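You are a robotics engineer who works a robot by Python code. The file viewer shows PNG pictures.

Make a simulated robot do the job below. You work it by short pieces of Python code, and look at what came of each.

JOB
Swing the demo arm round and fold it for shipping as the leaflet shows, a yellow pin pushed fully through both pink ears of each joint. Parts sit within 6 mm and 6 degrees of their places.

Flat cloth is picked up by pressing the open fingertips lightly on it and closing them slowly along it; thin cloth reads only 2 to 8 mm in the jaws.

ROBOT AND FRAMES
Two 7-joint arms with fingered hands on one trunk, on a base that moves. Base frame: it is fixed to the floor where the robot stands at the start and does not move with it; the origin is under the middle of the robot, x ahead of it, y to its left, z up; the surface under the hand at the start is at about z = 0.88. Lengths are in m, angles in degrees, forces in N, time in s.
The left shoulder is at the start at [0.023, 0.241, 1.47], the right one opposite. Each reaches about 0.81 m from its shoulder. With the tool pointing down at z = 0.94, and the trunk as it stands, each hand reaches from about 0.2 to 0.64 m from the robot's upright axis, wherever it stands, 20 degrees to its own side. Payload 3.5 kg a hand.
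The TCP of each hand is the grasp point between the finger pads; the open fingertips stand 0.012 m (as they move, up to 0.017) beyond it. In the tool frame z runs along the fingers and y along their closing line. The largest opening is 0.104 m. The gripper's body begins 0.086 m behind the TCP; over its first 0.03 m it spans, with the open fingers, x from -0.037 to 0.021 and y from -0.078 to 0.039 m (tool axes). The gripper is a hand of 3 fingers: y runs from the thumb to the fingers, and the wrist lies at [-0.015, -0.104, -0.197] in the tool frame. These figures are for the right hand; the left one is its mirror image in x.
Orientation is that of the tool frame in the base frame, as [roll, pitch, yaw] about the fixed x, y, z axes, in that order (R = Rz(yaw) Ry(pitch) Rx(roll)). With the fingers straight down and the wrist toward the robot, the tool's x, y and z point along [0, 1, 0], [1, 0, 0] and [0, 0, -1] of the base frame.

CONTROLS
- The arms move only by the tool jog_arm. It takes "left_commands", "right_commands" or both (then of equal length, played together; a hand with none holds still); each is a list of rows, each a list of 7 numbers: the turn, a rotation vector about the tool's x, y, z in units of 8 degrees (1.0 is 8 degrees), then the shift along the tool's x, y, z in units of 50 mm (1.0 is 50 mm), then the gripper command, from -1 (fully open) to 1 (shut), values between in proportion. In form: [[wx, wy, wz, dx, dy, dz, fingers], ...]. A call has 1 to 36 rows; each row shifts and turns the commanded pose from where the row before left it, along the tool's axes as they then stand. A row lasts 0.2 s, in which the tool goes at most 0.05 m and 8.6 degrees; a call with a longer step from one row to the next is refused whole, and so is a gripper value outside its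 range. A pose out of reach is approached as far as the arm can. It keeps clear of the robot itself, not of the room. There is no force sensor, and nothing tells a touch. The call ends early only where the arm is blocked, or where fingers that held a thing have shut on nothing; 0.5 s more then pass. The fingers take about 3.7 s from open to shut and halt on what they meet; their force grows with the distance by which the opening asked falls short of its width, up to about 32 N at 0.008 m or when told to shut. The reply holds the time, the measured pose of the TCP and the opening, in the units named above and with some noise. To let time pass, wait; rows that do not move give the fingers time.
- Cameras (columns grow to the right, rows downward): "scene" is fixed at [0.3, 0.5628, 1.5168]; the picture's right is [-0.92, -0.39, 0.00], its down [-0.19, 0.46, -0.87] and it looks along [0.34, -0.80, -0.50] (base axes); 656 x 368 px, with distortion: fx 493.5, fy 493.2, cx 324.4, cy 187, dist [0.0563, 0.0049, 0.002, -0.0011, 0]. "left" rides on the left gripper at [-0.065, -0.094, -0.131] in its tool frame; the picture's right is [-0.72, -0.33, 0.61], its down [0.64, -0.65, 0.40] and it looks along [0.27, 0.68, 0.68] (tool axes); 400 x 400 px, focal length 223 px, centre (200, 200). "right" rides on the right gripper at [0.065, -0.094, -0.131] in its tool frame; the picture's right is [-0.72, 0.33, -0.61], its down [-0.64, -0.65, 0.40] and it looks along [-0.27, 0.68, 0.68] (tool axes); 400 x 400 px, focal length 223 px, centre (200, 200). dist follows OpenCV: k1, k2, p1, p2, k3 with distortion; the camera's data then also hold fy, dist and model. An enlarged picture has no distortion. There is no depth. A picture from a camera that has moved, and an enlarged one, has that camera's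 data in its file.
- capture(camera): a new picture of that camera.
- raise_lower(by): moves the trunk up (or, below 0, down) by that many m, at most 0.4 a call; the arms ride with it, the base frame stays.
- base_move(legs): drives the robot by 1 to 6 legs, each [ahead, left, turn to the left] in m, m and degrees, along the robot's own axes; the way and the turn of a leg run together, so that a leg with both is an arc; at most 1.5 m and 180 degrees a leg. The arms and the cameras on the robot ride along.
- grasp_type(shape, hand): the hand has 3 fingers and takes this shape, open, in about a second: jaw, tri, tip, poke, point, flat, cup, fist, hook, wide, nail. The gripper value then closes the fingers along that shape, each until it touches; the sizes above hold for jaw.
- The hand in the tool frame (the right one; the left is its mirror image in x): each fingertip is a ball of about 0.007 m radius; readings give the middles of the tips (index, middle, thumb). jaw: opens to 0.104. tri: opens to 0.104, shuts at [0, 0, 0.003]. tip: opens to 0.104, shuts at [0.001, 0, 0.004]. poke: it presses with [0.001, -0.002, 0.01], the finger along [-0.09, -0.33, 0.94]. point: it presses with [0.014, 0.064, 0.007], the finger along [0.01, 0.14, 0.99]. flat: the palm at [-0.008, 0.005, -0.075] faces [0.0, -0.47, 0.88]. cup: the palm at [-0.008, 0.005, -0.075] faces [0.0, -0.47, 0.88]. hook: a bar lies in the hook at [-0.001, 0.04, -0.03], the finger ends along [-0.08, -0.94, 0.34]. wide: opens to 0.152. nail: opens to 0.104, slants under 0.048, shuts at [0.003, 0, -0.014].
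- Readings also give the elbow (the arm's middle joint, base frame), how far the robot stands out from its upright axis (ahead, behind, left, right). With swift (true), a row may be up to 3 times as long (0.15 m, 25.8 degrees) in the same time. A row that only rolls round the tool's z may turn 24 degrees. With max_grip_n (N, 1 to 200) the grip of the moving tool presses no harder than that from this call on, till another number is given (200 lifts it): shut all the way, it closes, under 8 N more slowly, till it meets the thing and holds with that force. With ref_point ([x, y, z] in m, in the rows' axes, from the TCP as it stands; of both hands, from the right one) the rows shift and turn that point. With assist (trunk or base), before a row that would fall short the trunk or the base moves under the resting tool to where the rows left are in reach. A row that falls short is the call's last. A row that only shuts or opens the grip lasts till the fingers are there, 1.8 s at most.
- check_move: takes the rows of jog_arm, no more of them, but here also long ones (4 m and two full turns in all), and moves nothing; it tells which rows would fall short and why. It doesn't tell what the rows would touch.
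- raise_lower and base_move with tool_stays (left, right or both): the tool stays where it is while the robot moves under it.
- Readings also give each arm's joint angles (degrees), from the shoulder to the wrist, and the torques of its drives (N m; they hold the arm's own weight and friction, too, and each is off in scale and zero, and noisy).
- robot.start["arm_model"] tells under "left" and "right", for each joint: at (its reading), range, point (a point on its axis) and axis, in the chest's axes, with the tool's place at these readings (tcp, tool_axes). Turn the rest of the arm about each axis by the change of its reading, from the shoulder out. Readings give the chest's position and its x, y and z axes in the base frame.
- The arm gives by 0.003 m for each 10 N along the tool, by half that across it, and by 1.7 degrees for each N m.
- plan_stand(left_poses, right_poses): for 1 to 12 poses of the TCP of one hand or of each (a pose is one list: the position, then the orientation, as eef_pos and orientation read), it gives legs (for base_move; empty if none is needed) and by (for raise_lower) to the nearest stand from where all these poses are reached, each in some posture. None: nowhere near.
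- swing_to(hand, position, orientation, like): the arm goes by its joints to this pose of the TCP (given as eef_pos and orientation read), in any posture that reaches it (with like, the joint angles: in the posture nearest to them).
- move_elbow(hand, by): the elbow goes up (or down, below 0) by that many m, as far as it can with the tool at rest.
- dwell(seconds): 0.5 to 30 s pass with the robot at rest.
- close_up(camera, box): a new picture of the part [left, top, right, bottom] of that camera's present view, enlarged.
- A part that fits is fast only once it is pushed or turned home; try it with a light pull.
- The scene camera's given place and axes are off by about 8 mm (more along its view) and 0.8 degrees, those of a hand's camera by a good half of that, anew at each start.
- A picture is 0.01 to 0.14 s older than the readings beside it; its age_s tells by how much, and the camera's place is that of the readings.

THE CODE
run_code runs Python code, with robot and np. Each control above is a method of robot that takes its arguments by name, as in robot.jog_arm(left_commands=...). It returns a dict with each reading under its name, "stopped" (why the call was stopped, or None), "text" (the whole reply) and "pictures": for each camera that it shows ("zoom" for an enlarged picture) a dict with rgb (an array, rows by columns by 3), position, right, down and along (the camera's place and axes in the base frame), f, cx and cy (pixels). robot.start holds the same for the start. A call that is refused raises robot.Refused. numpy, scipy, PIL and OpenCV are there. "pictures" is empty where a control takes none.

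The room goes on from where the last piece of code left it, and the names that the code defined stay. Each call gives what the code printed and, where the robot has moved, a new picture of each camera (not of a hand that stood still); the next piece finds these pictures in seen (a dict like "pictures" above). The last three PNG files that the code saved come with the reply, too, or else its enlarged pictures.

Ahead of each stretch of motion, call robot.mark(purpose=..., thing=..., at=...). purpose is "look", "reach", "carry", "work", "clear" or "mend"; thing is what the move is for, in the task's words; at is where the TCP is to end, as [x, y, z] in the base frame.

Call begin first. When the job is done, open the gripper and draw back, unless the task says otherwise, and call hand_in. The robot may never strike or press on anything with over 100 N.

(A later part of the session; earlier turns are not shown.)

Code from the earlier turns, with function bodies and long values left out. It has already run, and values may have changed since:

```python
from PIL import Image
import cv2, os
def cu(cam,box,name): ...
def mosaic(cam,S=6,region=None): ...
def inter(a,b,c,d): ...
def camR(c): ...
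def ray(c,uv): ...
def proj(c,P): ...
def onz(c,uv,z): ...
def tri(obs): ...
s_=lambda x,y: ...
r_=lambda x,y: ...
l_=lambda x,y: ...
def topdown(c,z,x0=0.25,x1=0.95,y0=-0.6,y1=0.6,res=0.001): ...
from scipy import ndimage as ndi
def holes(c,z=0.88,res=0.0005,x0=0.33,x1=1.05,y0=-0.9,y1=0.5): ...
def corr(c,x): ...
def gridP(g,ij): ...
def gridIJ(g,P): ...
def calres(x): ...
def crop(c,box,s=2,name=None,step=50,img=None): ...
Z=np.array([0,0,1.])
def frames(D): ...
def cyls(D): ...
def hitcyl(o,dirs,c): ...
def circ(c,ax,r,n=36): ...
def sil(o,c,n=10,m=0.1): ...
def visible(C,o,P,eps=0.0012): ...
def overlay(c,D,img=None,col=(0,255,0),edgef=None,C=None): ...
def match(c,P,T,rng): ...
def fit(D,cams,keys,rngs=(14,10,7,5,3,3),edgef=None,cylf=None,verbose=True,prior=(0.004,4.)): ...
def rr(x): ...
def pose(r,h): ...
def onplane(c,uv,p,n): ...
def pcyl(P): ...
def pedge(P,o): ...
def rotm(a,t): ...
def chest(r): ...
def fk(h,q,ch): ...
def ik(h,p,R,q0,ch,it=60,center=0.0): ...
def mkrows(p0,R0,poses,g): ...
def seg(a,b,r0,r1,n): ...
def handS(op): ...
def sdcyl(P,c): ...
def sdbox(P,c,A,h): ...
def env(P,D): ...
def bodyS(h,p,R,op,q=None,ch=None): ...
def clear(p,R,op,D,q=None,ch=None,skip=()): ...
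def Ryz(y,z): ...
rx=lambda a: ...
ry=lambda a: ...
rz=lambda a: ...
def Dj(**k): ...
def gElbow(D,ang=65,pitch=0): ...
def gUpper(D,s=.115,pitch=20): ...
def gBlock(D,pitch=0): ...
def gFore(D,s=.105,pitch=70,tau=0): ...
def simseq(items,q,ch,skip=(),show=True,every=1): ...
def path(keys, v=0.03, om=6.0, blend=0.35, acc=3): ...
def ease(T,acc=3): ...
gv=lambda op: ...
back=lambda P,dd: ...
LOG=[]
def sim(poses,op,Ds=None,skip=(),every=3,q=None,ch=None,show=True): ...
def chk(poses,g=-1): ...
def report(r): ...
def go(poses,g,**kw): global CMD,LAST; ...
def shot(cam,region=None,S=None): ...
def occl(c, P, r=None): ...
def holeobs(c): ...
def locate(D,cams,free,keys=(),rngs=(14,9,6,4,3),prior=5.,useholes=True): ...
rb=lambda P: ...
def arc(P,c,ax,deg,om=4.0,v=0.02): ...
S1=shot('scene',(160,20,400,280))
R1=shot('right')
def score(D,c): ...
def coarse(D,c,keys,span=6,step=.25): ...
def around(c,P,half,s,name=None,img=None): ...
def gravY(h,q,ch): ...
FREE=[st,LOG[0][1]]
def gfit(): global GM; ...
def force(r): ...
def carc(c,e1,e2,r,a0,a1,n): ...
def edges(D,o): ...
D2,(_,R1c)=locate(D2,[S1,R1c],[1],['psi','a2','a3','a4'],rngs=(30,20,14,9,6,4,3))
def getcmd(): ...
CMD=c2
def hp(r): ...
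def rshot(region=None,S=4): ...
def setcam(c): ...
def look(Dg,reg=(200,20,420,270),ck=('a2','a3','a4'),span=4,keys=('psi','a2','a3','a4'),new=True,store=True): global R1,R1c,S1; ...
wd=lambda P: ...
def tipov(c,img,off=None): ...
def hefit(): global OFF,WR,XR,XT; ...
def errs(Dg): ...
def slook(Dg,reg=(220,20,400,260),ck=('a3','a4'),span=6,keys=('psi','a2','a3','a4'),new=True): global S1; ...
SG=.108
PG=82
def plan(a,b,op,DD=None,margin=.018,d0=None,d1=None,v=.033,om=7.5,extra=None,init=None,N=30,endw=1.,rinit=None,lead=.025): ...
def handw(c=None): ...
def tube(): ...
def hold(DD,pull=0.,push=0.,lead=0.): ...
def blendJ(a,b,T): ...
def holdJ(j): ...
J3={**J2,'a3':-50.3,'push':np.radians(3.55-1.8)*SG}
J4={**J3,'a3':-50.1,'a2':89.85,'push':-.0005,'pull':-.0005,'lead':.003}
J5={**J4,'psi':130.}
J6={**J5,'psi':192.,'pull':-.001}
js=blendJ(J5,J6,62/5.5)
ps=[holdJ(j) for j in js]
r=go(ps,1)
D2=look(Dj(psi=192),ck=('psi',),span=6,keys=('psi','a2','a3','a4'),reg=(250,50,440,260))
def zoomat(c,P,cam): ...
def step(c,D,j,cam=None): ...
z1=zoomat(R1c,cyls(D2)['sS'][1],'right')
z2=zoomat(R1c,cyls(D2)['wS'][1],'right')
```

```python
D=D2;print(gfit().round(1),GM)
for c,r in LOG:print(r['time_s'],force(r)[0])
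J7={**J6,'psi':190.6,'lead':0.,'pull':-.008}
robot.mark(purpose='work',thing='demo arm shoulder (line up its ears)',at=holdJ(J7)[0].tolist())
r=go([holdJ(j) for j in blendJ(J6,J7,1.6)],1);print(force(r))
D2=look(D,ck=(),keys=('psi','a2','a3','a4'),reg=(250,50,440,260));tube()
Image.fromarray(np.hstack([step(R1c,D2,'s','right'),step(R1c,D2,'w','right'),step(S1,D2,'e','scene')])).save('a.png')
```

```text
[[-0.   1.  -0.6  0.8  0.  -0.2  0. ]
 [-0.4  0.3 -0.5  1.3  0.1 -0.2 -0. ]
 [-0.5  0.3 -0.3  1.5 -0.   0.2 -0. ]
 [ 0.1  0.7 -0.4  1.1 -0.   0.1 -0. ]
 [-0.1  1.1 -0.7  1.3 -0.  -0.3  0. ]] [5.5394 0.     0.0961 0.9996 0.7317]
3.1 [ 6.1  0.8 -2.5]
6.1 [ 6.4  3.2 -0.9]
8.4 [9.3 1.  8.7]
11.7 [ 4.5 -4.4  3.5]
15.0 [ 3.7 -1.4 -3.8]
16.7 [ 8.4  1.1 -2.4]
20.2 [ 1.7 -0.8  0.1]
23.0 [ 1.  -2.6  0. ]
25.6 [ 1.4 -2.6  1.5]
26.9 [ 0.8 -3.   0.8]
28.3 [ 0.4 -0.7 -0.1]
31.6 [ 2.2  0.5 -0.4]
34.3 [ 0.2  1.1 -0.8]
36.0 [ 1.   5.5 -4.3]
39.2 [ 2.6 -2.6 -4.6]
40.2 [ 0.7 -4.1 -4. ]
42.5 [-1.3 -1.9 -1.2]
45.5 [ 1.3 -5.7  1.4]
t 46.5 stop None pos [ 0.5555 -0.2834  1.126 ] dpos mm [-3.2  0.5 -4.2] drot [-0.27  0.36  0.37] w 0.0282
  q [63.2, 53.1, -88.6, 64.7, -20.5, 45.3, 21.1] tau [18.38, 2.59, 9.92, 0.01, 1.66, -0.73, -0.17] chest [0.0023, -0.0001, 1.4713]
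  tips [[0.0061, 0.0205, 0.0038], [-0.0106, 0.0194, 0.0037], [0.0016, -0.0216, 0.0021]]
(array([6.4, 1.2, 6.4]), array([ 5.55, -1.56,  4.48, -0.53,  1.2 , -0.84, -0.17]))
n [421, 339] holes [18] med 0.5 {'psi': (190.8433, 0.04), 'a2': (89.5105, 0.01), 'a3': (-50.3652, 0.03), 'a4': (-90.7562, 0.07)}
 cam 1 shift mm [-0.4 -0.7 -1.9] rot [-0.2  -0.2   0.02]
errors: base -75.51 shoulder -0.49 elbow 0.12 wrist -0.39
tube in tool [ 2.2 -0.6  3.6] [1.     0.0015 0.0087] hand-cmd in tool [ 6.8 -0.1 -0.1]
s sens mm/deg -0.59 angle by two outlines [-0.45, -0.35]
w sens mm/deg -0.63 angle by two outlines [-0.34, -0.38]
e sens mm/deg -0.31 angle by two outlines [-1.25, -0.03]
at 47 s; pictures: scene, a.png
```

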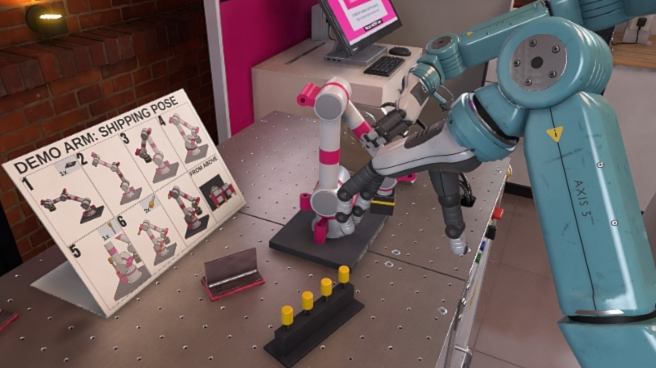

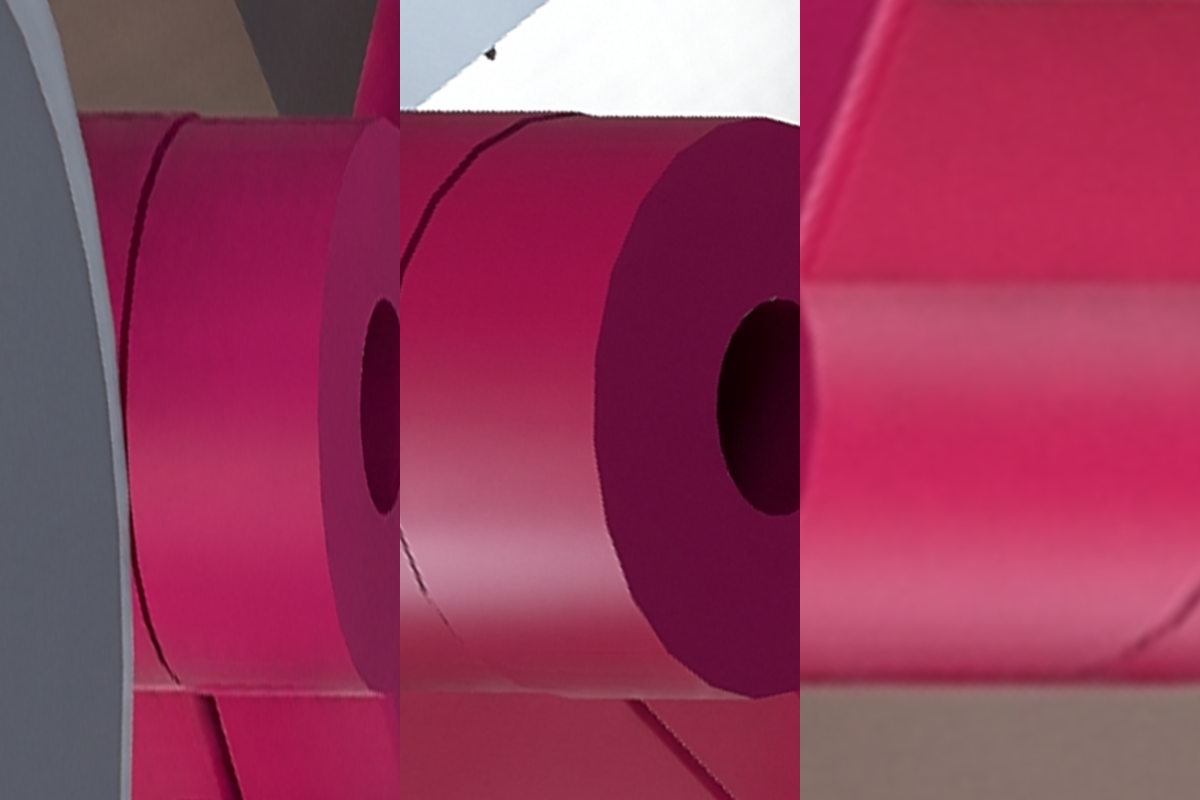

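```python
D=D2
J8={**J7,'pull':-.0122,'push':0.}
r=go([holdJ(j) for j in blendJ(J7,J8,1.)],1);print(force(r))
D2=look(D,ck=(),keys=('psi','a2','a3','a4'),reg=(250,50,440,260),store=False);tube()
Image.fromarray(np.hstack([step(R1c,D2,'s','right'),step(R1c,D2,'w','right'),step(S1,D2,'e','scene')])).save('a.png')
```

```text
t 47.5 stop None pos [ 0.5575 -0.2827  1.1288] dpos mm [-4.2  0.6 -4.3] drot [-0.16  0.48  0.62] w 0.0278
  q [63.7, 52.8, -88.7, 64.4, -20.8, 45.6, 21.7] tau [19.2, 2.09, 11.17, -0.75, 1.89, -0.84, -0.34] chest [0.0022, 0.0001, 1.4713]
  tips [[0.007, 0.0186, 0.0031], [-0.0106, 0.0194, 0.0037], [0.0027, -0.0223, 0.0024]]
(array([7.6, 1. , 8.2]), array([ 6.27, -1.97,  5.72, -1.28,  1.43, -0.94, -0.34]))
n [420, 336] holes [17] med 0.5 {'psi': (190.8411, 0.04), 'a2': (89.5289, 0.01), 'a3': (-50.388, 0.03), 'a4': (-90.7615, 0.07)}
 cam 1 shift mm [-0.8 -1.2 -2.1] rot [-0.23 -0.11 -0.12]
errors: base -75.51 shoulder -0.47 elbow 0.08 wrist -0.37
tube in tool [ 5.4 -1.   3.5] [0.9999 0.0009 0.0123] hand-cmd in tool [ 7.8  0.4 -0.3]
s sens mm/deg -0.58 angle by two outlines [-0.36, -0.35]
w sens mm/deg -0.61 angle by two outlines [-0.34, -0.4]
e sens mm/deg -0.32 angle by two outlines [0.32, 0.0]
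at 47 s; pictures: scene, a.png
```

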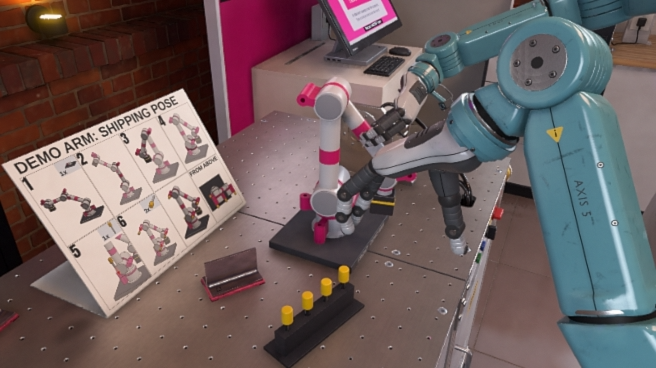

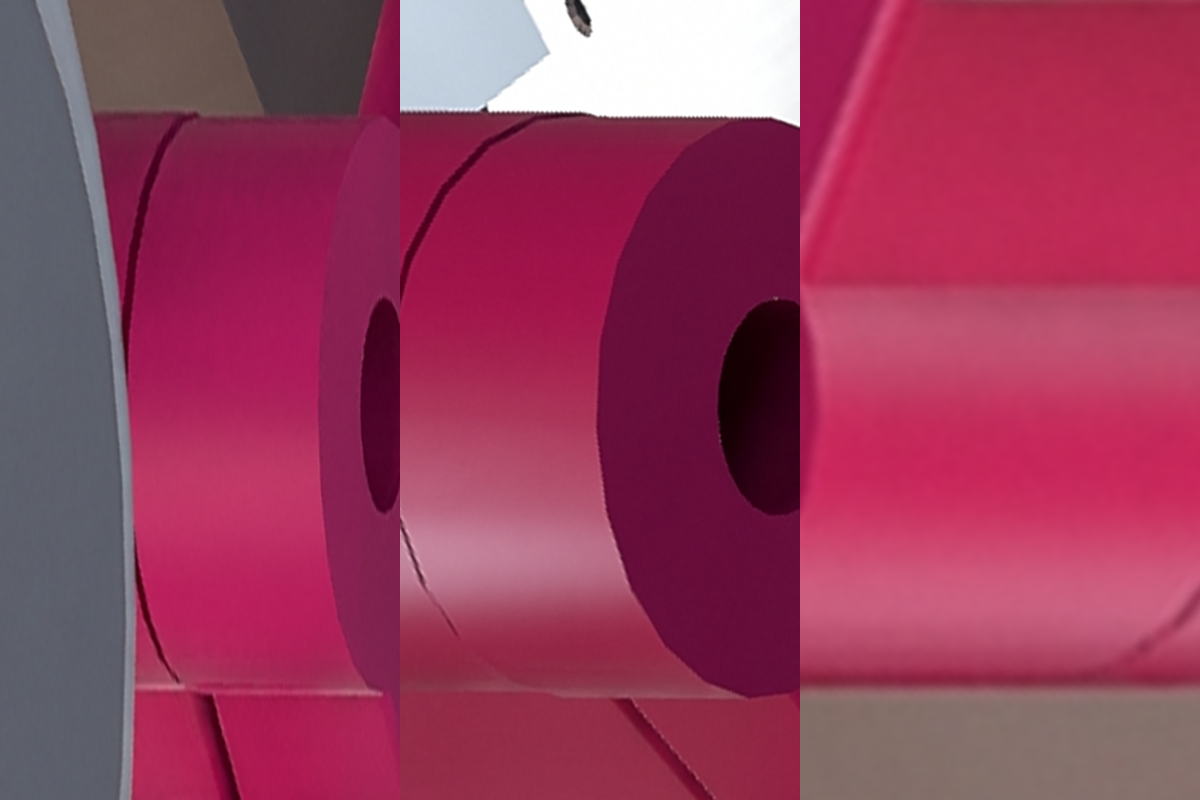

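```python
D=D2
J9={**J8,'pull':-.0157}
r=go([CMD]+[holdJ(j) for j in blendJ(J8,J9,1.)],1,max_grip_n=22);print(force(r))
D2=look(D,ck=(),keys=('psi','a2','a3','a4'),reg=(250,50,440,260),store=False);tube()
Image.fromarray(np.hstack([step(R1c,D2,'s','right'),step(R1c,D2,'w','right'),step(S1,D2,'e','scene')])).save('a.png')
```

```text
t 48.4 stop None pos [ 0.5586 -0.2844  1.1284] dpos mm [-5.3 -1.5 -7.3] drot [-0.18  0.58  0.62] w 0.0257
  q [63.9, 52.6, -88.8, 64.1, -20.9, 45.8, 22.0] tau [21.77, 2.3, 12.57, -1.3, 2.18, -1.41, -0.46] chest [0.002, -0.0001, 1.4713]
  tips [[0.007, 0.0186, 0.0031], [-0.0117, 0.0188, 0.0032], [0.0027, -0.0223, 0.0024]]
(array([10.5,  0.4, 10.3]), array([ 8.79, -1.71,  7.13, -1.82,  1.72, -1.51, -0.46]))
n [420, 335] holes [17] med 0.5 {'psi': (190.8263, 0.04), 'a2': (89.5479, 0.01), 'a3': (-50.3989, 0.03), 'a4': (-90.7682, 0.07)}
 cam 1 shift mm [-0.9 -1.1 -2. ] rot [-0.22 -0.11 -0.13]
errors: base -75.52 shoulder -0.45 elbow 0.05 wrist -0.37
tube in tool [ 6.1 -1.1  3.5] [0.9999 0.0001 0.0151] hand-cmd in tool [10.5  0.4 -0.2]
s sens mm/deg -0.58 angle by two outlines [-0.34, -0.33]
w sens mm/deg -0.61 angle by two outlines [-0.35, -0.47]
e sens mm/deg -0.32 angle by two outlines [-0.3, -0.07]
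at 48 s; pictures: scene, a.png
```

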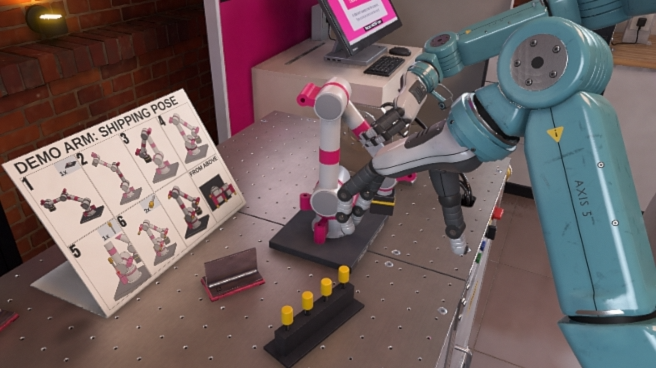

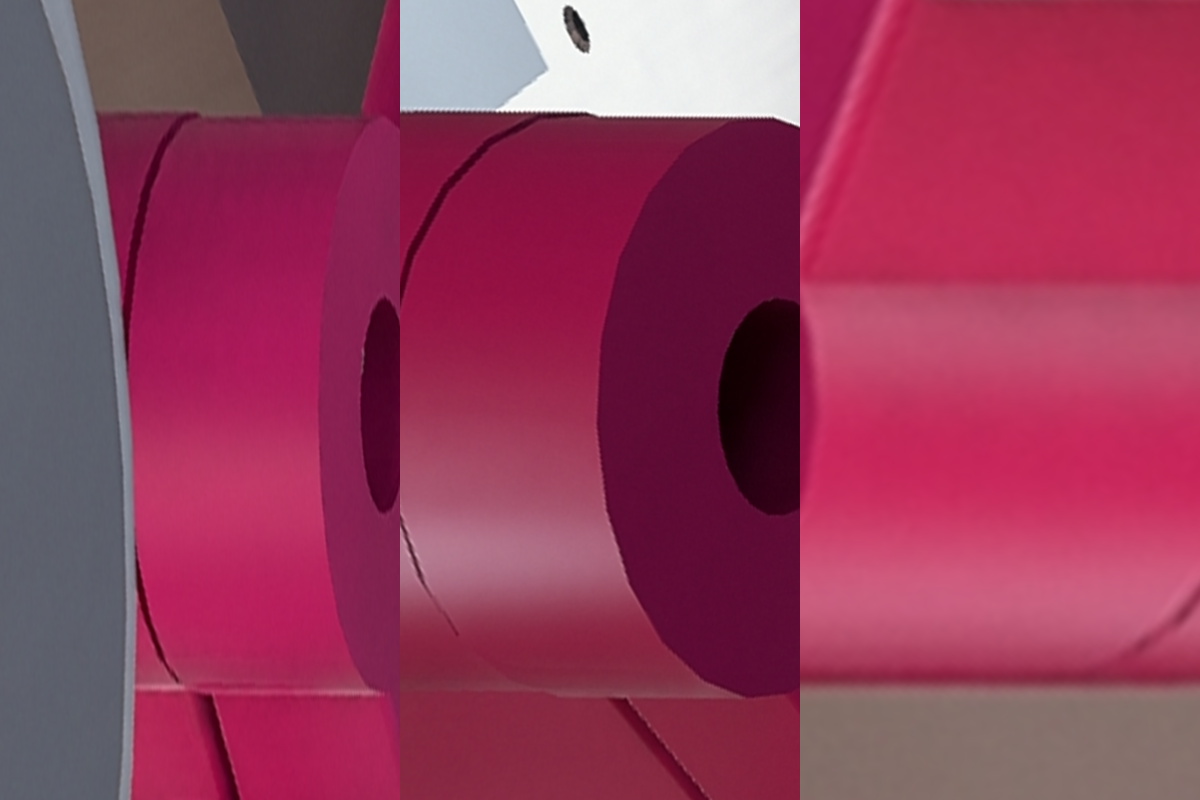

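```python
D=D2
J10={**J9,'pull':-.0197}
r=go([holdJ(j) for j in blendJ(J9,J10,1.)],1,max_grip_n=26);print(force(r))
D2=look(D,ck=('a2',),span=2,keys=('psi','a2','a3','a4'),reg=(250,50,440,260),store=False);tube()
Image.fromarray(np.hstack([step(R1c,D2,'s','right'),step(R1c,D2,'w','right'),step(S1,D2,'e','scene')])).save('a.png')
```

```text
t 49.5 stop None pos [ 0.5605 -0.2821  1.1306] dpos mm [-5.9  0.4 -8.2] drot [-0.15  0.79  0.5 ] w 0.0241
  q [64.4, 52.3, -88.9, 63.6, -21.2, 46.0, 22.6] tau [23.67, 2.77, 13.3, -0.57, 2.46, -1.21, -0.49] chest [0.0024, -0.0002, 1.4713]
  tips [[0.0083, 0.0186, 0.0043], [-0.0109, 0.0199, 0.004], [0.0032, -0.0204, 0.0031]]
(array([ 9.1,  0.2, 13.6]), array([10.59, -1.16,  7.86, -1.07,  1.99, -1.31, -0.49]))
n [424] holes [] med 0.5 {'psi': (190.6732, 0.07), 'a2': (90.6349, 0.02), 'a3': (-49.305, 0.07), 'a4': (-89.0918, 0.32)}
n [418, 338] holes [16] med 0.5 {'psi': (190.828, 0.04), 'a2': (90.692, 0.01), 'a3': (-49.2738, 0.03), 'a4': (-89.6649, 0.07)}
 cam 1 shift mm [-1.1 -0.7 -2.3] rot [-0.2  -0.07 -0.02]
errors: base -75.52 shoulder 0.69 elbow 0.03 wrist -0.39
tube in tool [ 6.9 -0.8  3.6] [ 1.      0.0028 -0.0018] hand-cmd in tool [11.2  0.1  0.7]
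s sens mm/deg -0.58 angle by two outlines [0.76, 0.9]
w sens mm/deg -0.61 angle by two outlines [-0.35, -0.42]
e sens mm/deg -0.34 angle by two outlines [2.6, -0.09]
at 49 s; pictures: scene, a.png
```

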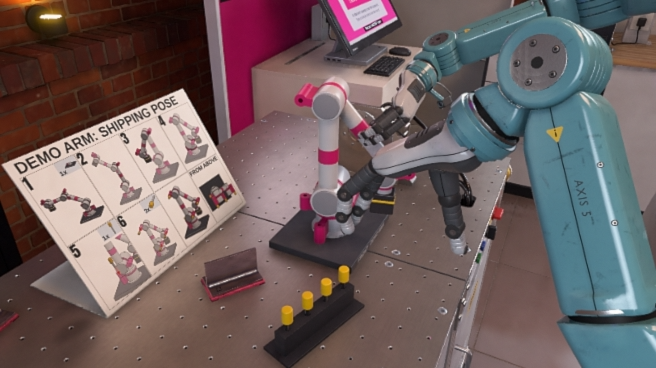

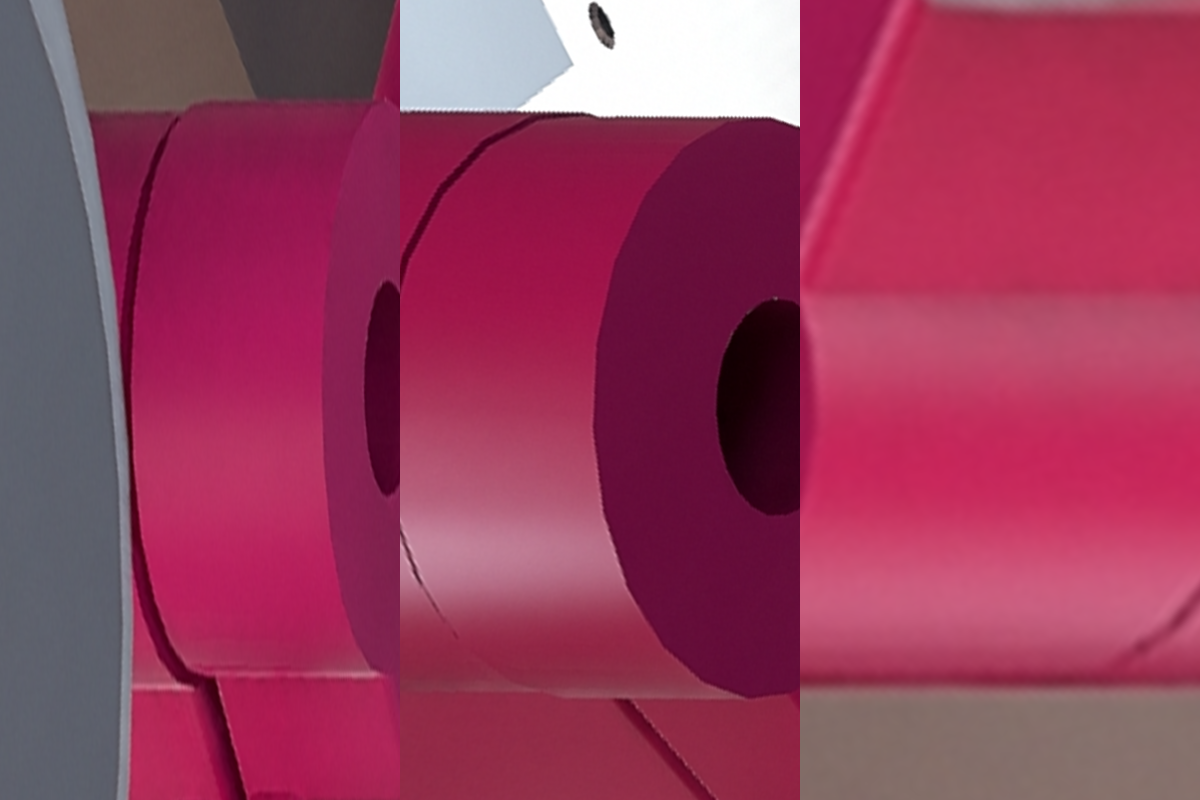

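```python
D=D2
def tune(Ja,Jb,T=1.,**kw):
    global D,D2
    r=go([holdJ(j) for j in blendJ(Ja,Jb,T)],1,**kw);print(force(r))
    D2=look(D,ck=('a2',),span=2,keys=('psi','a2','a3','a4'),reg=(250,50,440,260),store=False);tube();D=D2
    Image.fromarray(np.hstack([step(R1c,D2,'s','right'),step(R1c,D2,'w','right'),step(S1,D2,'e','scene')])).resize((750,500)).save('a.png')
J11={**J10,'pull':-.0012}
robot.mark(purpose='work',thing='demo arm shoulder (line up its ears)',at=holdJ(J11)[0].tolist())
tune(J10,J11,2.2,max_grip_n=24)
```

```text
t 50.8 stop None pos [ 0.5569 -0.2834  1.127 ] dpos mm [2.1 1.2 2.4] drot [ 0.4  -0.03  0.06] w 0.0238
  q [62.5, 53.3, -87.7, 65.0, -20.1, 44.8, 20.5] tau [8.9, 4.63, 3.41, -0.58, -0.14, 0.44, -0.02] chest [0.0048, 0.0005, 1.4703]
  tips [[0.004, 0.0196, 0.0033], [-0.012, 0.0187, 0.0046], [-0.0018, -0.0213, 0.0032]]
(array([-2.5, -1.3, -3.8]), array([-3.87,  0.36, -2.05, -1.16, -0.6 ,  0.33, -0.02]))
n [415] holes [] med 0.5 {'psi': (190.6538, 0.07), 'a2': (90.6503, 0.02), 'a3': (-49.3183, 0.08), 'a4': (-89.6649, 1.0)}
n [408, 300] holes [19] med 0.5 {'psi': (190.7468, 0.05), 'a2': (90.6825, 0.02), 'a3': (-49.3145, 0.04), 'a4': (-93.8157, 0.13)}
 cam 1 shift mm [-2.2  0.1 -0.8] rot [-0.16 -0.1  -0.04]
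errors: base -75.60 shoulder 0.68 elbow 0.00 wrist -4.50
tube in tool [ 1.7 -1.3  3.7] [ 0.9998 -0.0041 -0.0199] hand-cmd in tool [-2.1  0.6  0.5]
s sens mm/deg -0.61 angle by two outlines [0.66, 0.9]
w sens mm/deg -0.61 angle by two outlines [-1.28, 0.19]
e sens mm/deg -0.34 angle by two outlines [0.34, -0.15]
at 51 s; pictures: scene, right, a.png
```

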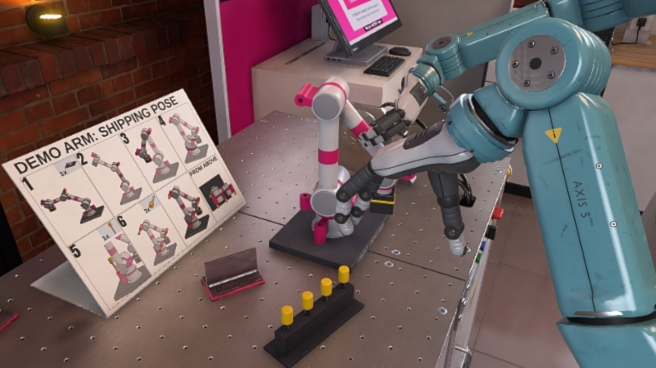

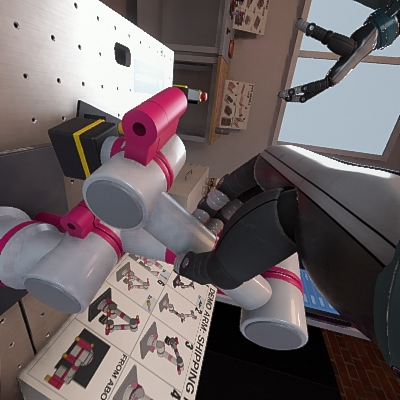

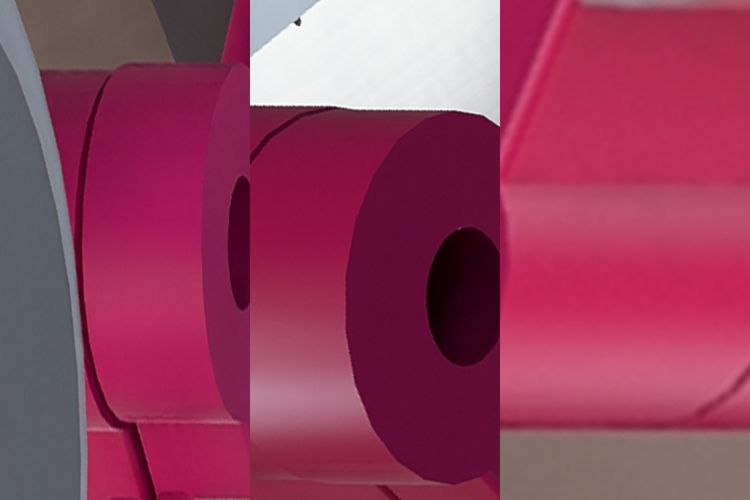

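```python
D['a4']=D['a3']-40.38
def tune(Ja,Jb,T=1.,**kw):
    global D,D2
    r=go([holdJ(j) for j in blendJ(Ja,Jb,T)],1,**kw);print(force(r))
    D2=look(D,ck=('a2',),span=2,keys=('psi','a2','a3'),reg=(250,50,440,260),store=False);D2['a4']=D2['a3']-40.38
    D2=look(D2,ck=(),keys=('psi','a2','a3'),new=False,store=False);D2['a4']=D2['a3']-40.38;tube();D=D2
    Image.fromarray(np.hstack([step(R1c,D2,'s','right'),step(R1c,D2,'w','right'),step(S1,D2,'e','scene')])).resize((750,500)).save('a.png')
J12={**J11,'pull':.0053}
tune(J11,J12,1.2)
```

```text
t 52.0 stop None pos [ 0.5548 -0.2821  1.1241] dpos mm [4.1 3.3 4.5] drot [ 0.32 -0.35 -0.29] w 0.0238
  q [62.0, 53.4, -87.5, 65.4, -20.0, 44.3, 20.1] tau [6.01, 4.82, 0.2, -0.57, -0.94, 0.75, 0.28] chest [0.0047, 0.0007, 1.4703]
  tips [[0.004, 0.0196, 0.0033], [-0.012, 0.0187, 0.0046], [-0.0036, -0.0212, 0.0022]]
(array([-5.5, -1.6, -9.2]), array([-6.69,  0.48, -5.26, -1.17, -1.39,  0.63,  0.28]))
n [415] holes [] med 0.5 {'psi': (190.6771, 0.07), 'a2': (90.6206, 0.02), 'a3': (-49.3564, 0.08)}
n [412, 330] holes [20] med 0.5 {'psi': (190.8069, 0.04), 'a2': (90.6659, 0.01), 'a3': (-49.3208, 0.03)}
 cam 1 shift mm [-2.6 -0.8 -0.9] rot [-0.19 -0.07 -0.19]
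errors: base -75.54 shoulder 0.67 elbow 0.01 wrist -0.37
n [412, 330] holes [20] med 0.5 {'psi': (190.8052, 0.04), 'a2': (90.6646, 0.01), 'a3': (-49.3224, 0.03)}
 cam 1 shift mm [-2.6 -0.8 -0.9] rot [-0.19 -0.07 -0.19]
errors: base -75.54 shoulder 0.66 elbow 0.01 wrist -0.38
tube in tool [-1.3 -1.3  3.4] [ 0.9997 -0.0065 -0.0215] hand-cmd in tool [-5.5  0.6  0.8]
s sens mm/deg -0.62 angle by two outlines [0.63, 0.85]
w sens mm/deg -0.68 angle by two outlines [-0.4, -0.57]
e sens mm/deg -0.34 angle by two outlines [2.76, -0.18]
at 52 s; pictures: scene, a.png
```

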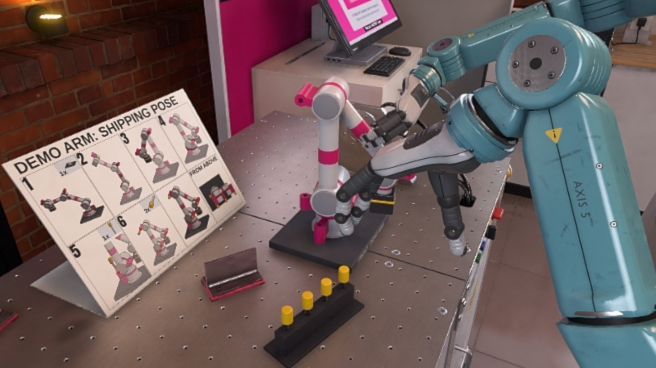

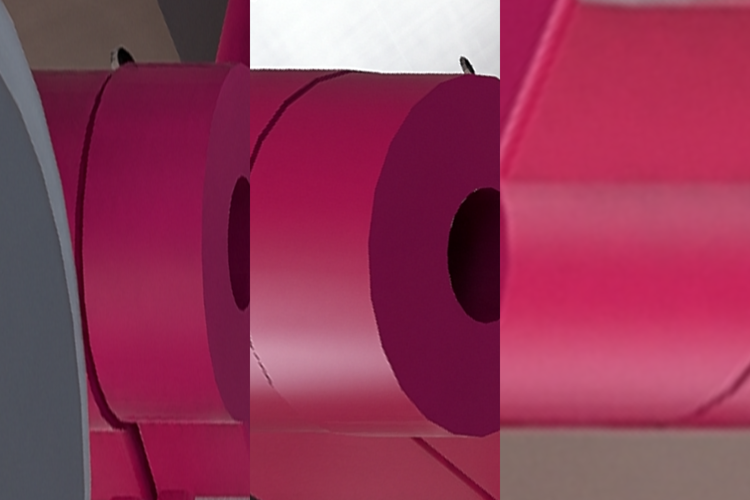

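```python
Jc=J12
for i in range(4):
    err=D['a2']-90+0.1
    if err<=0.3: break
    Jn={**Jc,'pull':Jc['pull']+(err+0.05)*.00223}
    tune(Jc,Jn,.2);Jc=Jn
```

```text
t 52.6 stop None pos [ 0.5543 -0.2822  1.1239] dpos mm [4.8 3.4 5.7] drot [ 0.32 -0.35 -0.29] w 0.0238
  q [61.9, 53.6, -87.4, 65.5, -20.0, 44.2, 20.0] tau [4.65, 4.87, -0.15, -0.92, -1.01, 0.87, 0.3] chest [0.0047, 0.0007, 1.4703]
  tips [[0.004, 0.0196, 0.0033], [-0.012, 0.0187, 0.0046], [-0.0036, -0.0212, 0.0022]]
(array([-6.3, -1.9, -9.9]), array([-8.02,  0.5 , -5.61, -1.52, -1.46,  0.75,  0.3 ]))
n [411] holes [] med 0.5 {'psi': (190.6759, 0.07), 'a2': (90.3732, 0.02), 'a3': (-49.608, 0.08)}
n [408, 334] holes [20] med 0.5 {'psi': (190.8318, 0.04), 'a2': (90.421, 0.01), 'a3': (-49.5727, 0.03)}
 cam 1 shift mm [-2.4  0.4 -1.2] rot [-0.17 -0.06  0.02]
errors: base -75.52 shoulder 0.42 elbow 0.01 wrist -0.38
n [408, 334] holes [20] med 0.5 {'psi': (190.8314, 0.04), 'a2': (90.4197, 0.01), 'a3': (-49.5788, 0.03)}
 cam 1 shift mm [-2.4  0.4 -1.2] rot [-0.17 -0.07  0.02]
errors: base -75.52 shoulder 0.42 elbow 0.00 wrist -0.37
tube in tool [-1.3 -1.3  3.4] [ 0.9998 -0.0056 -0.0182] hand-cmd in tool [-6.8  0.6  0.7]
s sens mm/deg -0.61 angle by two outlines [0.41, 0.56]
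w sens mm/deg -0.68 angle by two outlines [-0.39, -0.53]
e sens mm/deg -0.33 angle by two outlines [0.26, -0.17]
t 53.1 stop None pos [ 0.5537 -0.2836  1.123 ] dpos mm [5.  2.2 5.7] drot [ 0.26 -0.36 -0.07] w 0.0238
  q [61.6, 53.7, -87.3, 65.8, -19.9, 44.2, 19.7] tau [4.02, 5.16, -0.15, -0.97, -0.93, 0.73, 0.33] chest [0.0046, 0.0008, 1.4703]
  tips [[0.004, 0.0196, 0.0033], [-0.012, 0.0187, 0.0046], [-0.0036, -0.0212, 0.0022]]
(array([ -5.9,  -2. , -10.3]), array([-8.6 ,  0.74, -5.61, -1.59, -1.38,  0.61,  0.33]))
n [423] holes [] med 0.51 {'psi': (190.7731, 0.06), 'a2': (89.5279, 0.02), 'a3': (-50.4237, 0.07)}
n [422, 332] holes [17] med 0.5 {'psi': (190.8559, 0.04), 'a2': (89.5515, 0.01), 'a3': (-50.5034, 0.03)}
 cam 1 shift mm [-2.2 -1.  -0.9] rot [-0.3  -0.12 -0.1 ]
errors: base -75.49 shoulder -0.45 elbow -0.05 wrist -0.46
n [422, 335] holes [17] med 0.5 {'psi': (190.8509, 0.04), 'a2': (89.551, 0.01), 'a3': (-50.4958, 0.03)}
 cam 1 shift mm [-2.2 -1.  -0.9] rot [-0.3  -0.11 -0.11]
errors: base -75.50 shoulder -0.45 elbow -0.05 wrist -0.39
tube in tool [-1.1 -1.3  3.3] [ 1.     -0.0061 -0.003 ] hand-cmd in tool [-6.3  0.6  0.1]
s sens mm/deg -0.61 angle by two outlines [-0.43, -0.31]
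w sens mm/deg -0.67 angle by two outlines [-0.39, -0.5]
e sens mm/deg -0.32 angle by two outlines [-0.03, -0.15]
at 53 s; pictures: scene, a.png
```

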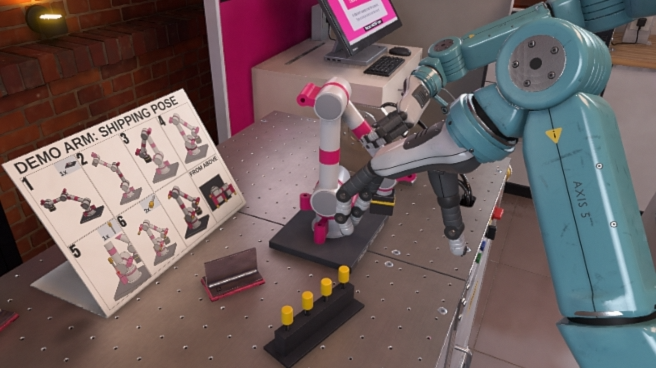

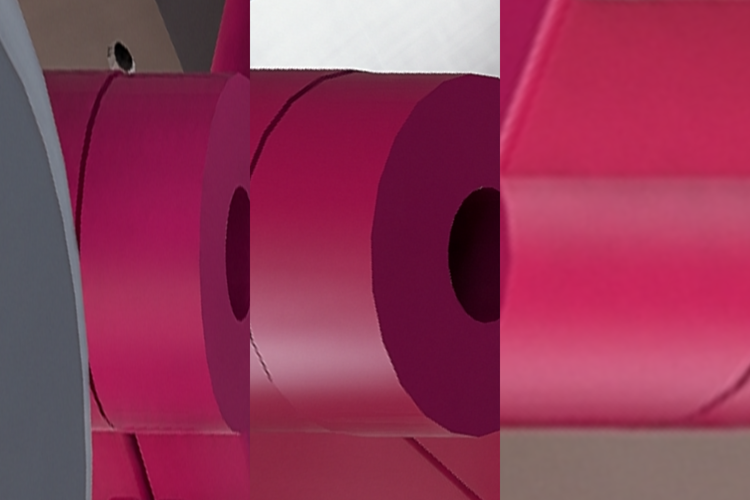

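```python
J13={**Jc,'pull':-.0174}
tune(Jc,J13,2.6,max_grip_n=26);Jc=J13
```

```text
t 54.7 stop None pos [ 0.559  -0.2821  1.1287] dpos mm [-6.   0.6 -8.3] drot [-0.64  0.59  0.79] w 0.0236
  q [64.3, 52.6, -88.8, 64.4, -22.0, 45.6, 22.9] tau [22.45, 3.67, 13.13, -1.36, 2.44, -1.45, -0.35] chest [0.0027, -0.0001, 1.4707]
  tips [[0.0063, 0.0188, 0.0044], [-0.0111, 0.0192, 0.0034], [0.0051, -0.022, 0.0027]]
(array([ 8.8, -1.2, 13. ]), array([ 9.43, -0.28,  7.66, -1.88,  1.98, -1.54, -0.35]))
n [423] holes [] med 0.5 {'psi': (190.7821, 0.06), 'a2': (89.5002, 0.02), 'a3': (-50.4844, 0.06)}
n [419, 331] holes [15] med 0.5 {'psi': (190.8543, 0.04), 'a2': (89.5245, 0.01), 'a3': (-50.5487, 0.03)}
 cam 1 shift mm [-1.2 -1.2 -1.6] rot [-0.23 -0.1  -0.13]
errors: base -75.49 shoulder -0.48 elbow -0.07 wrist -0.33
n [422, 331] holes [15] med 0.5 {'psi': (190.8506, 0.04), 'a2': (89.5233, 0.01), 'a3': (-50.5609, 0.03)}
 cam 1 shift mm [-1.2 -1.2 -1.6] rot [-0.22 -0.11 -0.13]
errors: base -75.50 shoulder -0.48 elbow -0.08 wrist -0.37
tube in tool [ 8.  -1.1  3.6] [0.9997 0.0079 0.0216] hand-cmd in tool [10.3  0.6  0.1]
s sens mm/deg -0.57 angle by two outlines [-0.28, -0.37]
w sens mm/deg -0.59 angle by two outlines [-0.36, -0.6]
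e sens mm/deg -0.31 angle by two outlines [-0.95, -0.14]
at 55 s; pictures: scene, right, a.png
```

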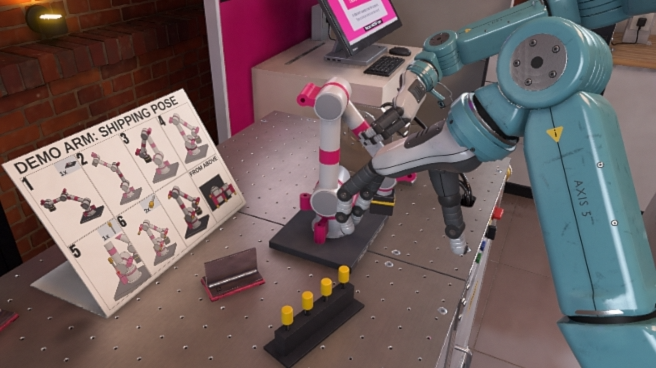

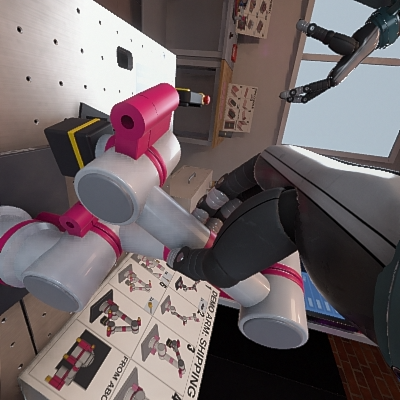

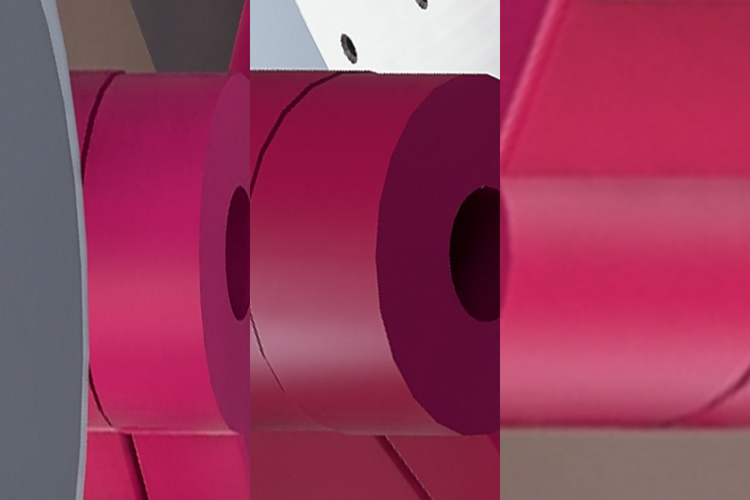

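```python
J14={**Jc,'pull':-.0193}
tune(Jc,J14,.4);Jc=J14
```

```text
t 55.5 stop None pos [ 0.5592 -0.2819  1.13  ] dpos mm [-7.   0.6 -8.5] drot [-0.68  0.78  0.79] w 0.0235
  q [64.5, 52.5, -88.9, 64.2, -22.1, 45.5, 23.2] tau [23.01, 2.19, 13.79, -1.15, 2.62, -1.35, -0.38] chest [0.0027, -0.0003, 1.4707]
  tips [[0.0063, 0.0188, 0.0044], [-0.0111, 0.0192, 0.0034], [0.0044, -0.0219, 0.0031]]
(array([ 9.6,  0.4, 13.6]), array([ 9.96, -1.73,  8.32, -1.66,  2.16, -1.44, -0.38]))
n [421] holes [] med 0.5 {'psi': (190.7569, 0.06), 'a2': (90.0988, 0.02), 'a3': (-49.8967, 0.06)}
n [416, 336] holes [19] med 0.5 {'psi': (190.8215, 0.04), 'a2': (90.1204, 0.01), 'a3': (-49.9667, 0.03)}
 cam 1 shift mm [-1.1 -0.3 -1.6] rot [-0.16 -0.11  0.  ]
errors: base -75.53 shoulder 0.12 elbow -0.09 wrist -0.47
n [417, 337] holes [19] med 0.5 {'psi': (190.8321, 0.04), 'a2': (90.1257, 0.01), 'a3': (-49.9445, 0.03)}
 cam 1 shift mm [-1.2 -0.3 -1.5] rot [-0.17 -0.09 -0.01]
errors: base -75.52 shoulder 0.13 elbow -0.07 wrist -0.40
tube in tool [ 7.9 -1.1  3.6] [0.9999 0.0082 0.0123] hand-cmd in tool [11.   0.6  0.6]
s sens mm/deg -0.58 angle by two outlines [0.26, 0.34]
w sens mm/deg -0.59 angle by two outlines [-0.36, -0.59]
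e sens mm/deg -0.33 angle by two outlines [-0.27, -0.23]
at 56 s; pictures: scene, a.png
```

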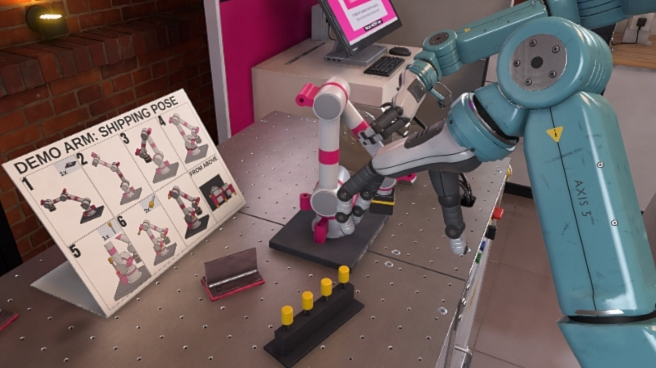

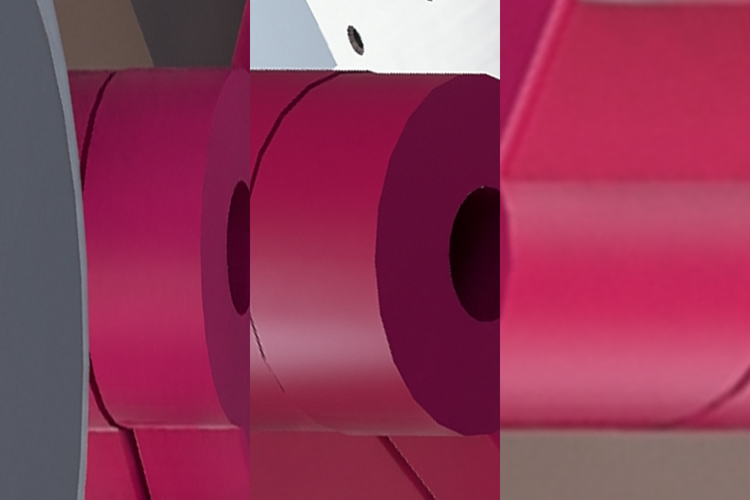

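```python
J15={**Jc,'pull':-.0052}
robot.mark(purpose='clear',thing='demo arm forearm',at=holdJ(J15)[0].tolist())
r=go([holdJ({**Jc,'pull':-.011}),holdJ(J15),holdJ(J15),holdJ(J15)],[1,1,1,gv(.052)]);print(force(r));FREE.append(LOG[-1][1])
D2=look(D,ck=(),keys=('psi','a2','a3'),reg=(250,50,440,260));D2['a4']=D2['a3']-40.38;tube();D=D2
Image.fromarray(np.hstack([step(R1c,D2,'s','right'),step(R1c,D2,'w','right'),step(S1,D2,'e','scene')])).resize((750,500)).save('a.png')
for pg in (135,142):
    ps=[back(gFore(D,SG,a),.0035) for a in PG+(pg-PG)*ease((pg-PG)/7)]
    q=sim(ps,.052,every=4)
    Ds=[Dj(psi=a) for a in np.linspace(191,270,17)];p7=[back(gFore(x,SG,pg),.0035) for x in Ds];q=sim(p7,.032,Ds,('F',),q=q,every=4)
    chk([rb(P) for P in ps+p7])
```

```text
t 57.5 stop None pos [ 0.5577 -0.2833  1.1265] dpos mm [ 0.4  0.9 -1.2] drot [-0.35  0.14  0.02] w 0.0519
  q [63.0, 53.2, -87.9, 65.0, -21.1, 44.7, 21.6] tau [13.01, 2.98, 6.03, -0.39, 0.67, 0.21, 0.02] chest [0.0032, 0.0003, 1.4708]
  tips [[0.0059, 0.0335, 0.004], [-0.0106, 0.0339, 0.0035], [-0.0003, -0.0339, 0.0024]]
(array([0.2, 0.2, 0.8]), array([ 0.18, -1.21,  0.56, -0.96,  0.21,  0.11,  0.02]))
n [416, 338] holes [15] med 0.49 {'psi': (190.8522, 0.04), 'a2': (90.1802, 0.01), 'a3': (-49.9145, 0.03)}
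 cam 1 shift mm [-1.1 -0.8 -1.4] rot [-0.26 -0.14 -0.07]
errors: base -75.50 shoulder 0.18 elbow -0.09 wrist -0.41
tube in tool [3.6 0.4 3.7] [ 1.     -0.0009 -0.0026] hand-cmd in tool [ 1.1 -1.1  0.2]
s sens mm/deg -0.60 angle by two outlines [0.22, 0.38]
w sens mm/deg -0.64 angle by two outlines [-0.39, -0.44]
e sens mm/deg -0.33 angle by two outlines [0.98, -0.26]
0 [ 0.555 -0.288  1.123] [ 62.  54. -88.  66. -21.  43.  21.] err 0.0 reach 0.518 (0.01, 'F', 'idx')
4 [ 0.555 -0.286  1.123] [  86.   55. -122.   90.  -38.    2.   51.] err 0.0 reach 0.451 (0.01, 'F', 'idx')
8 [ 0.556 -0.285  1.123] [ 100.   36. -146.  100.    5.  -37.   32.] err 0.0 reach 0.419 (0.01, 'F', 'idx')
10 [ 0.556 -0.285  1.123] [  98.   34. -143.   99.   11.  -44.   27.] err 0.0 reach 0.42 (0.01, 'F', 'idx')
rows 11 worst (0.01, 'F', 'idx') ikerr 0.0
0 [ 0.556 -0.285  1.123] [  97.   35. -142.   99.   11.  -44.   25.] err 0.0 reach 0.42 (0.0172, 'W', 'idx')
4 [ 0.561 -0.309  1.123] [  95.   49. -138.   96.   -7.  -20.   16.] err 0.0 reach 0.432 (0.0172, 'W', 'idx')
8 [ 0.573 -0.33   1.123] [  83.   56. -120.   81.  -21.   12.    7.] err 0.0 reach 0.478 (0.0172, 'W', 'idx')
12 [ 0.592 -0.346  1.123] [  74.   49. -106.   52.  -19.   48.  -12.] err 0.0 reach 0.547 (0.0172, 'W', 'idx')
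16 [ 0.616 -0.354  1.123] [  70.   26. -106.    3.  -17.   85.  -31.] err 0.0301 reach 0.581 (0.0172, 'W', 'idx')
rows 17 worst (0.0172, 'W', 'idx') ikerr 0.0301
right hand would fall short: row 27, 28 (row 27: the arm is stretched; short by 0.007 m and 5.0 degrees; the last pose is in reach with the trunk moved by -0.15 m; with assist the robot looks for a place from which the rows are in reach)
0 [ 0.555 -0.288  1.123] [ 63.  54. -88.  66. -21.  43.  21.] err 0.0 reach 0.518 (0.01, 'F', 'idx')
4 [ 0.555 -0.286  1.123] [  86.   55. -123.   90.  -38.    1.   52.] err 0.0 reach 0.45 (0.01, 'F', 'idx')
8 [ 0.556 -0.285  1.123] [ 100.   35. -146.  100.    6.  -39.   32.] err 0.0 reach 0.419 (0.01, 'F', 'idx')
11 [ 0.556 -0.284  1.122] [  96.   30. -141.   98.   17.  -52.   25.] err 0.0 reach 0.425 (0.01, 'F', 'idx')
rows 12 worst (0.01, 'F', 'idx') ikerr 0.0
0 [ 0.556 -0.285  1.122] [  95.   31. -140.   98.   17.  -53.   23.] err 0.0 reach 0.425 (0.0168, 'W', 'idx')
4 [ 0.561 -0.309  1.122] [  95.   46. -139.   98.   -2.  -31.   14.] err 0.0 reach 0.424 (0.0168, 'W', 'idx')
8 [ 0.573 -0.33   1.122] [  86.   56. -125.   87.  -22.   -1.   10.] err 0.0 reach 0.461 (0.0168, 'W', 'idx')
12 [ 0.592 -0.345  1.122] [  72.   54. -102.   63.  -24.   35.   -9.] err 0.0 reach 0.525 (0.0168, 'W', 'idx')
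16 [ 0.615 -0.354  1.122] [ 70.  35. -98.  21. -22.  71. -29.] err 0.0132 reach 0.581 (0.0168, 'W', 'idx')
rows 17 worst (0.0168, 'W', 'idx') ikerr 0.0132
right hand would fall short: row 29 (row 29: the arm is stretched; short by 0.005 m and 4.0 degrees; the last pose is in reach with the trunk moved by -0.05 m; with assist the robot looks for a place from which the rows are in reach)
at 57 s; pictures: scene, right, a.png
```

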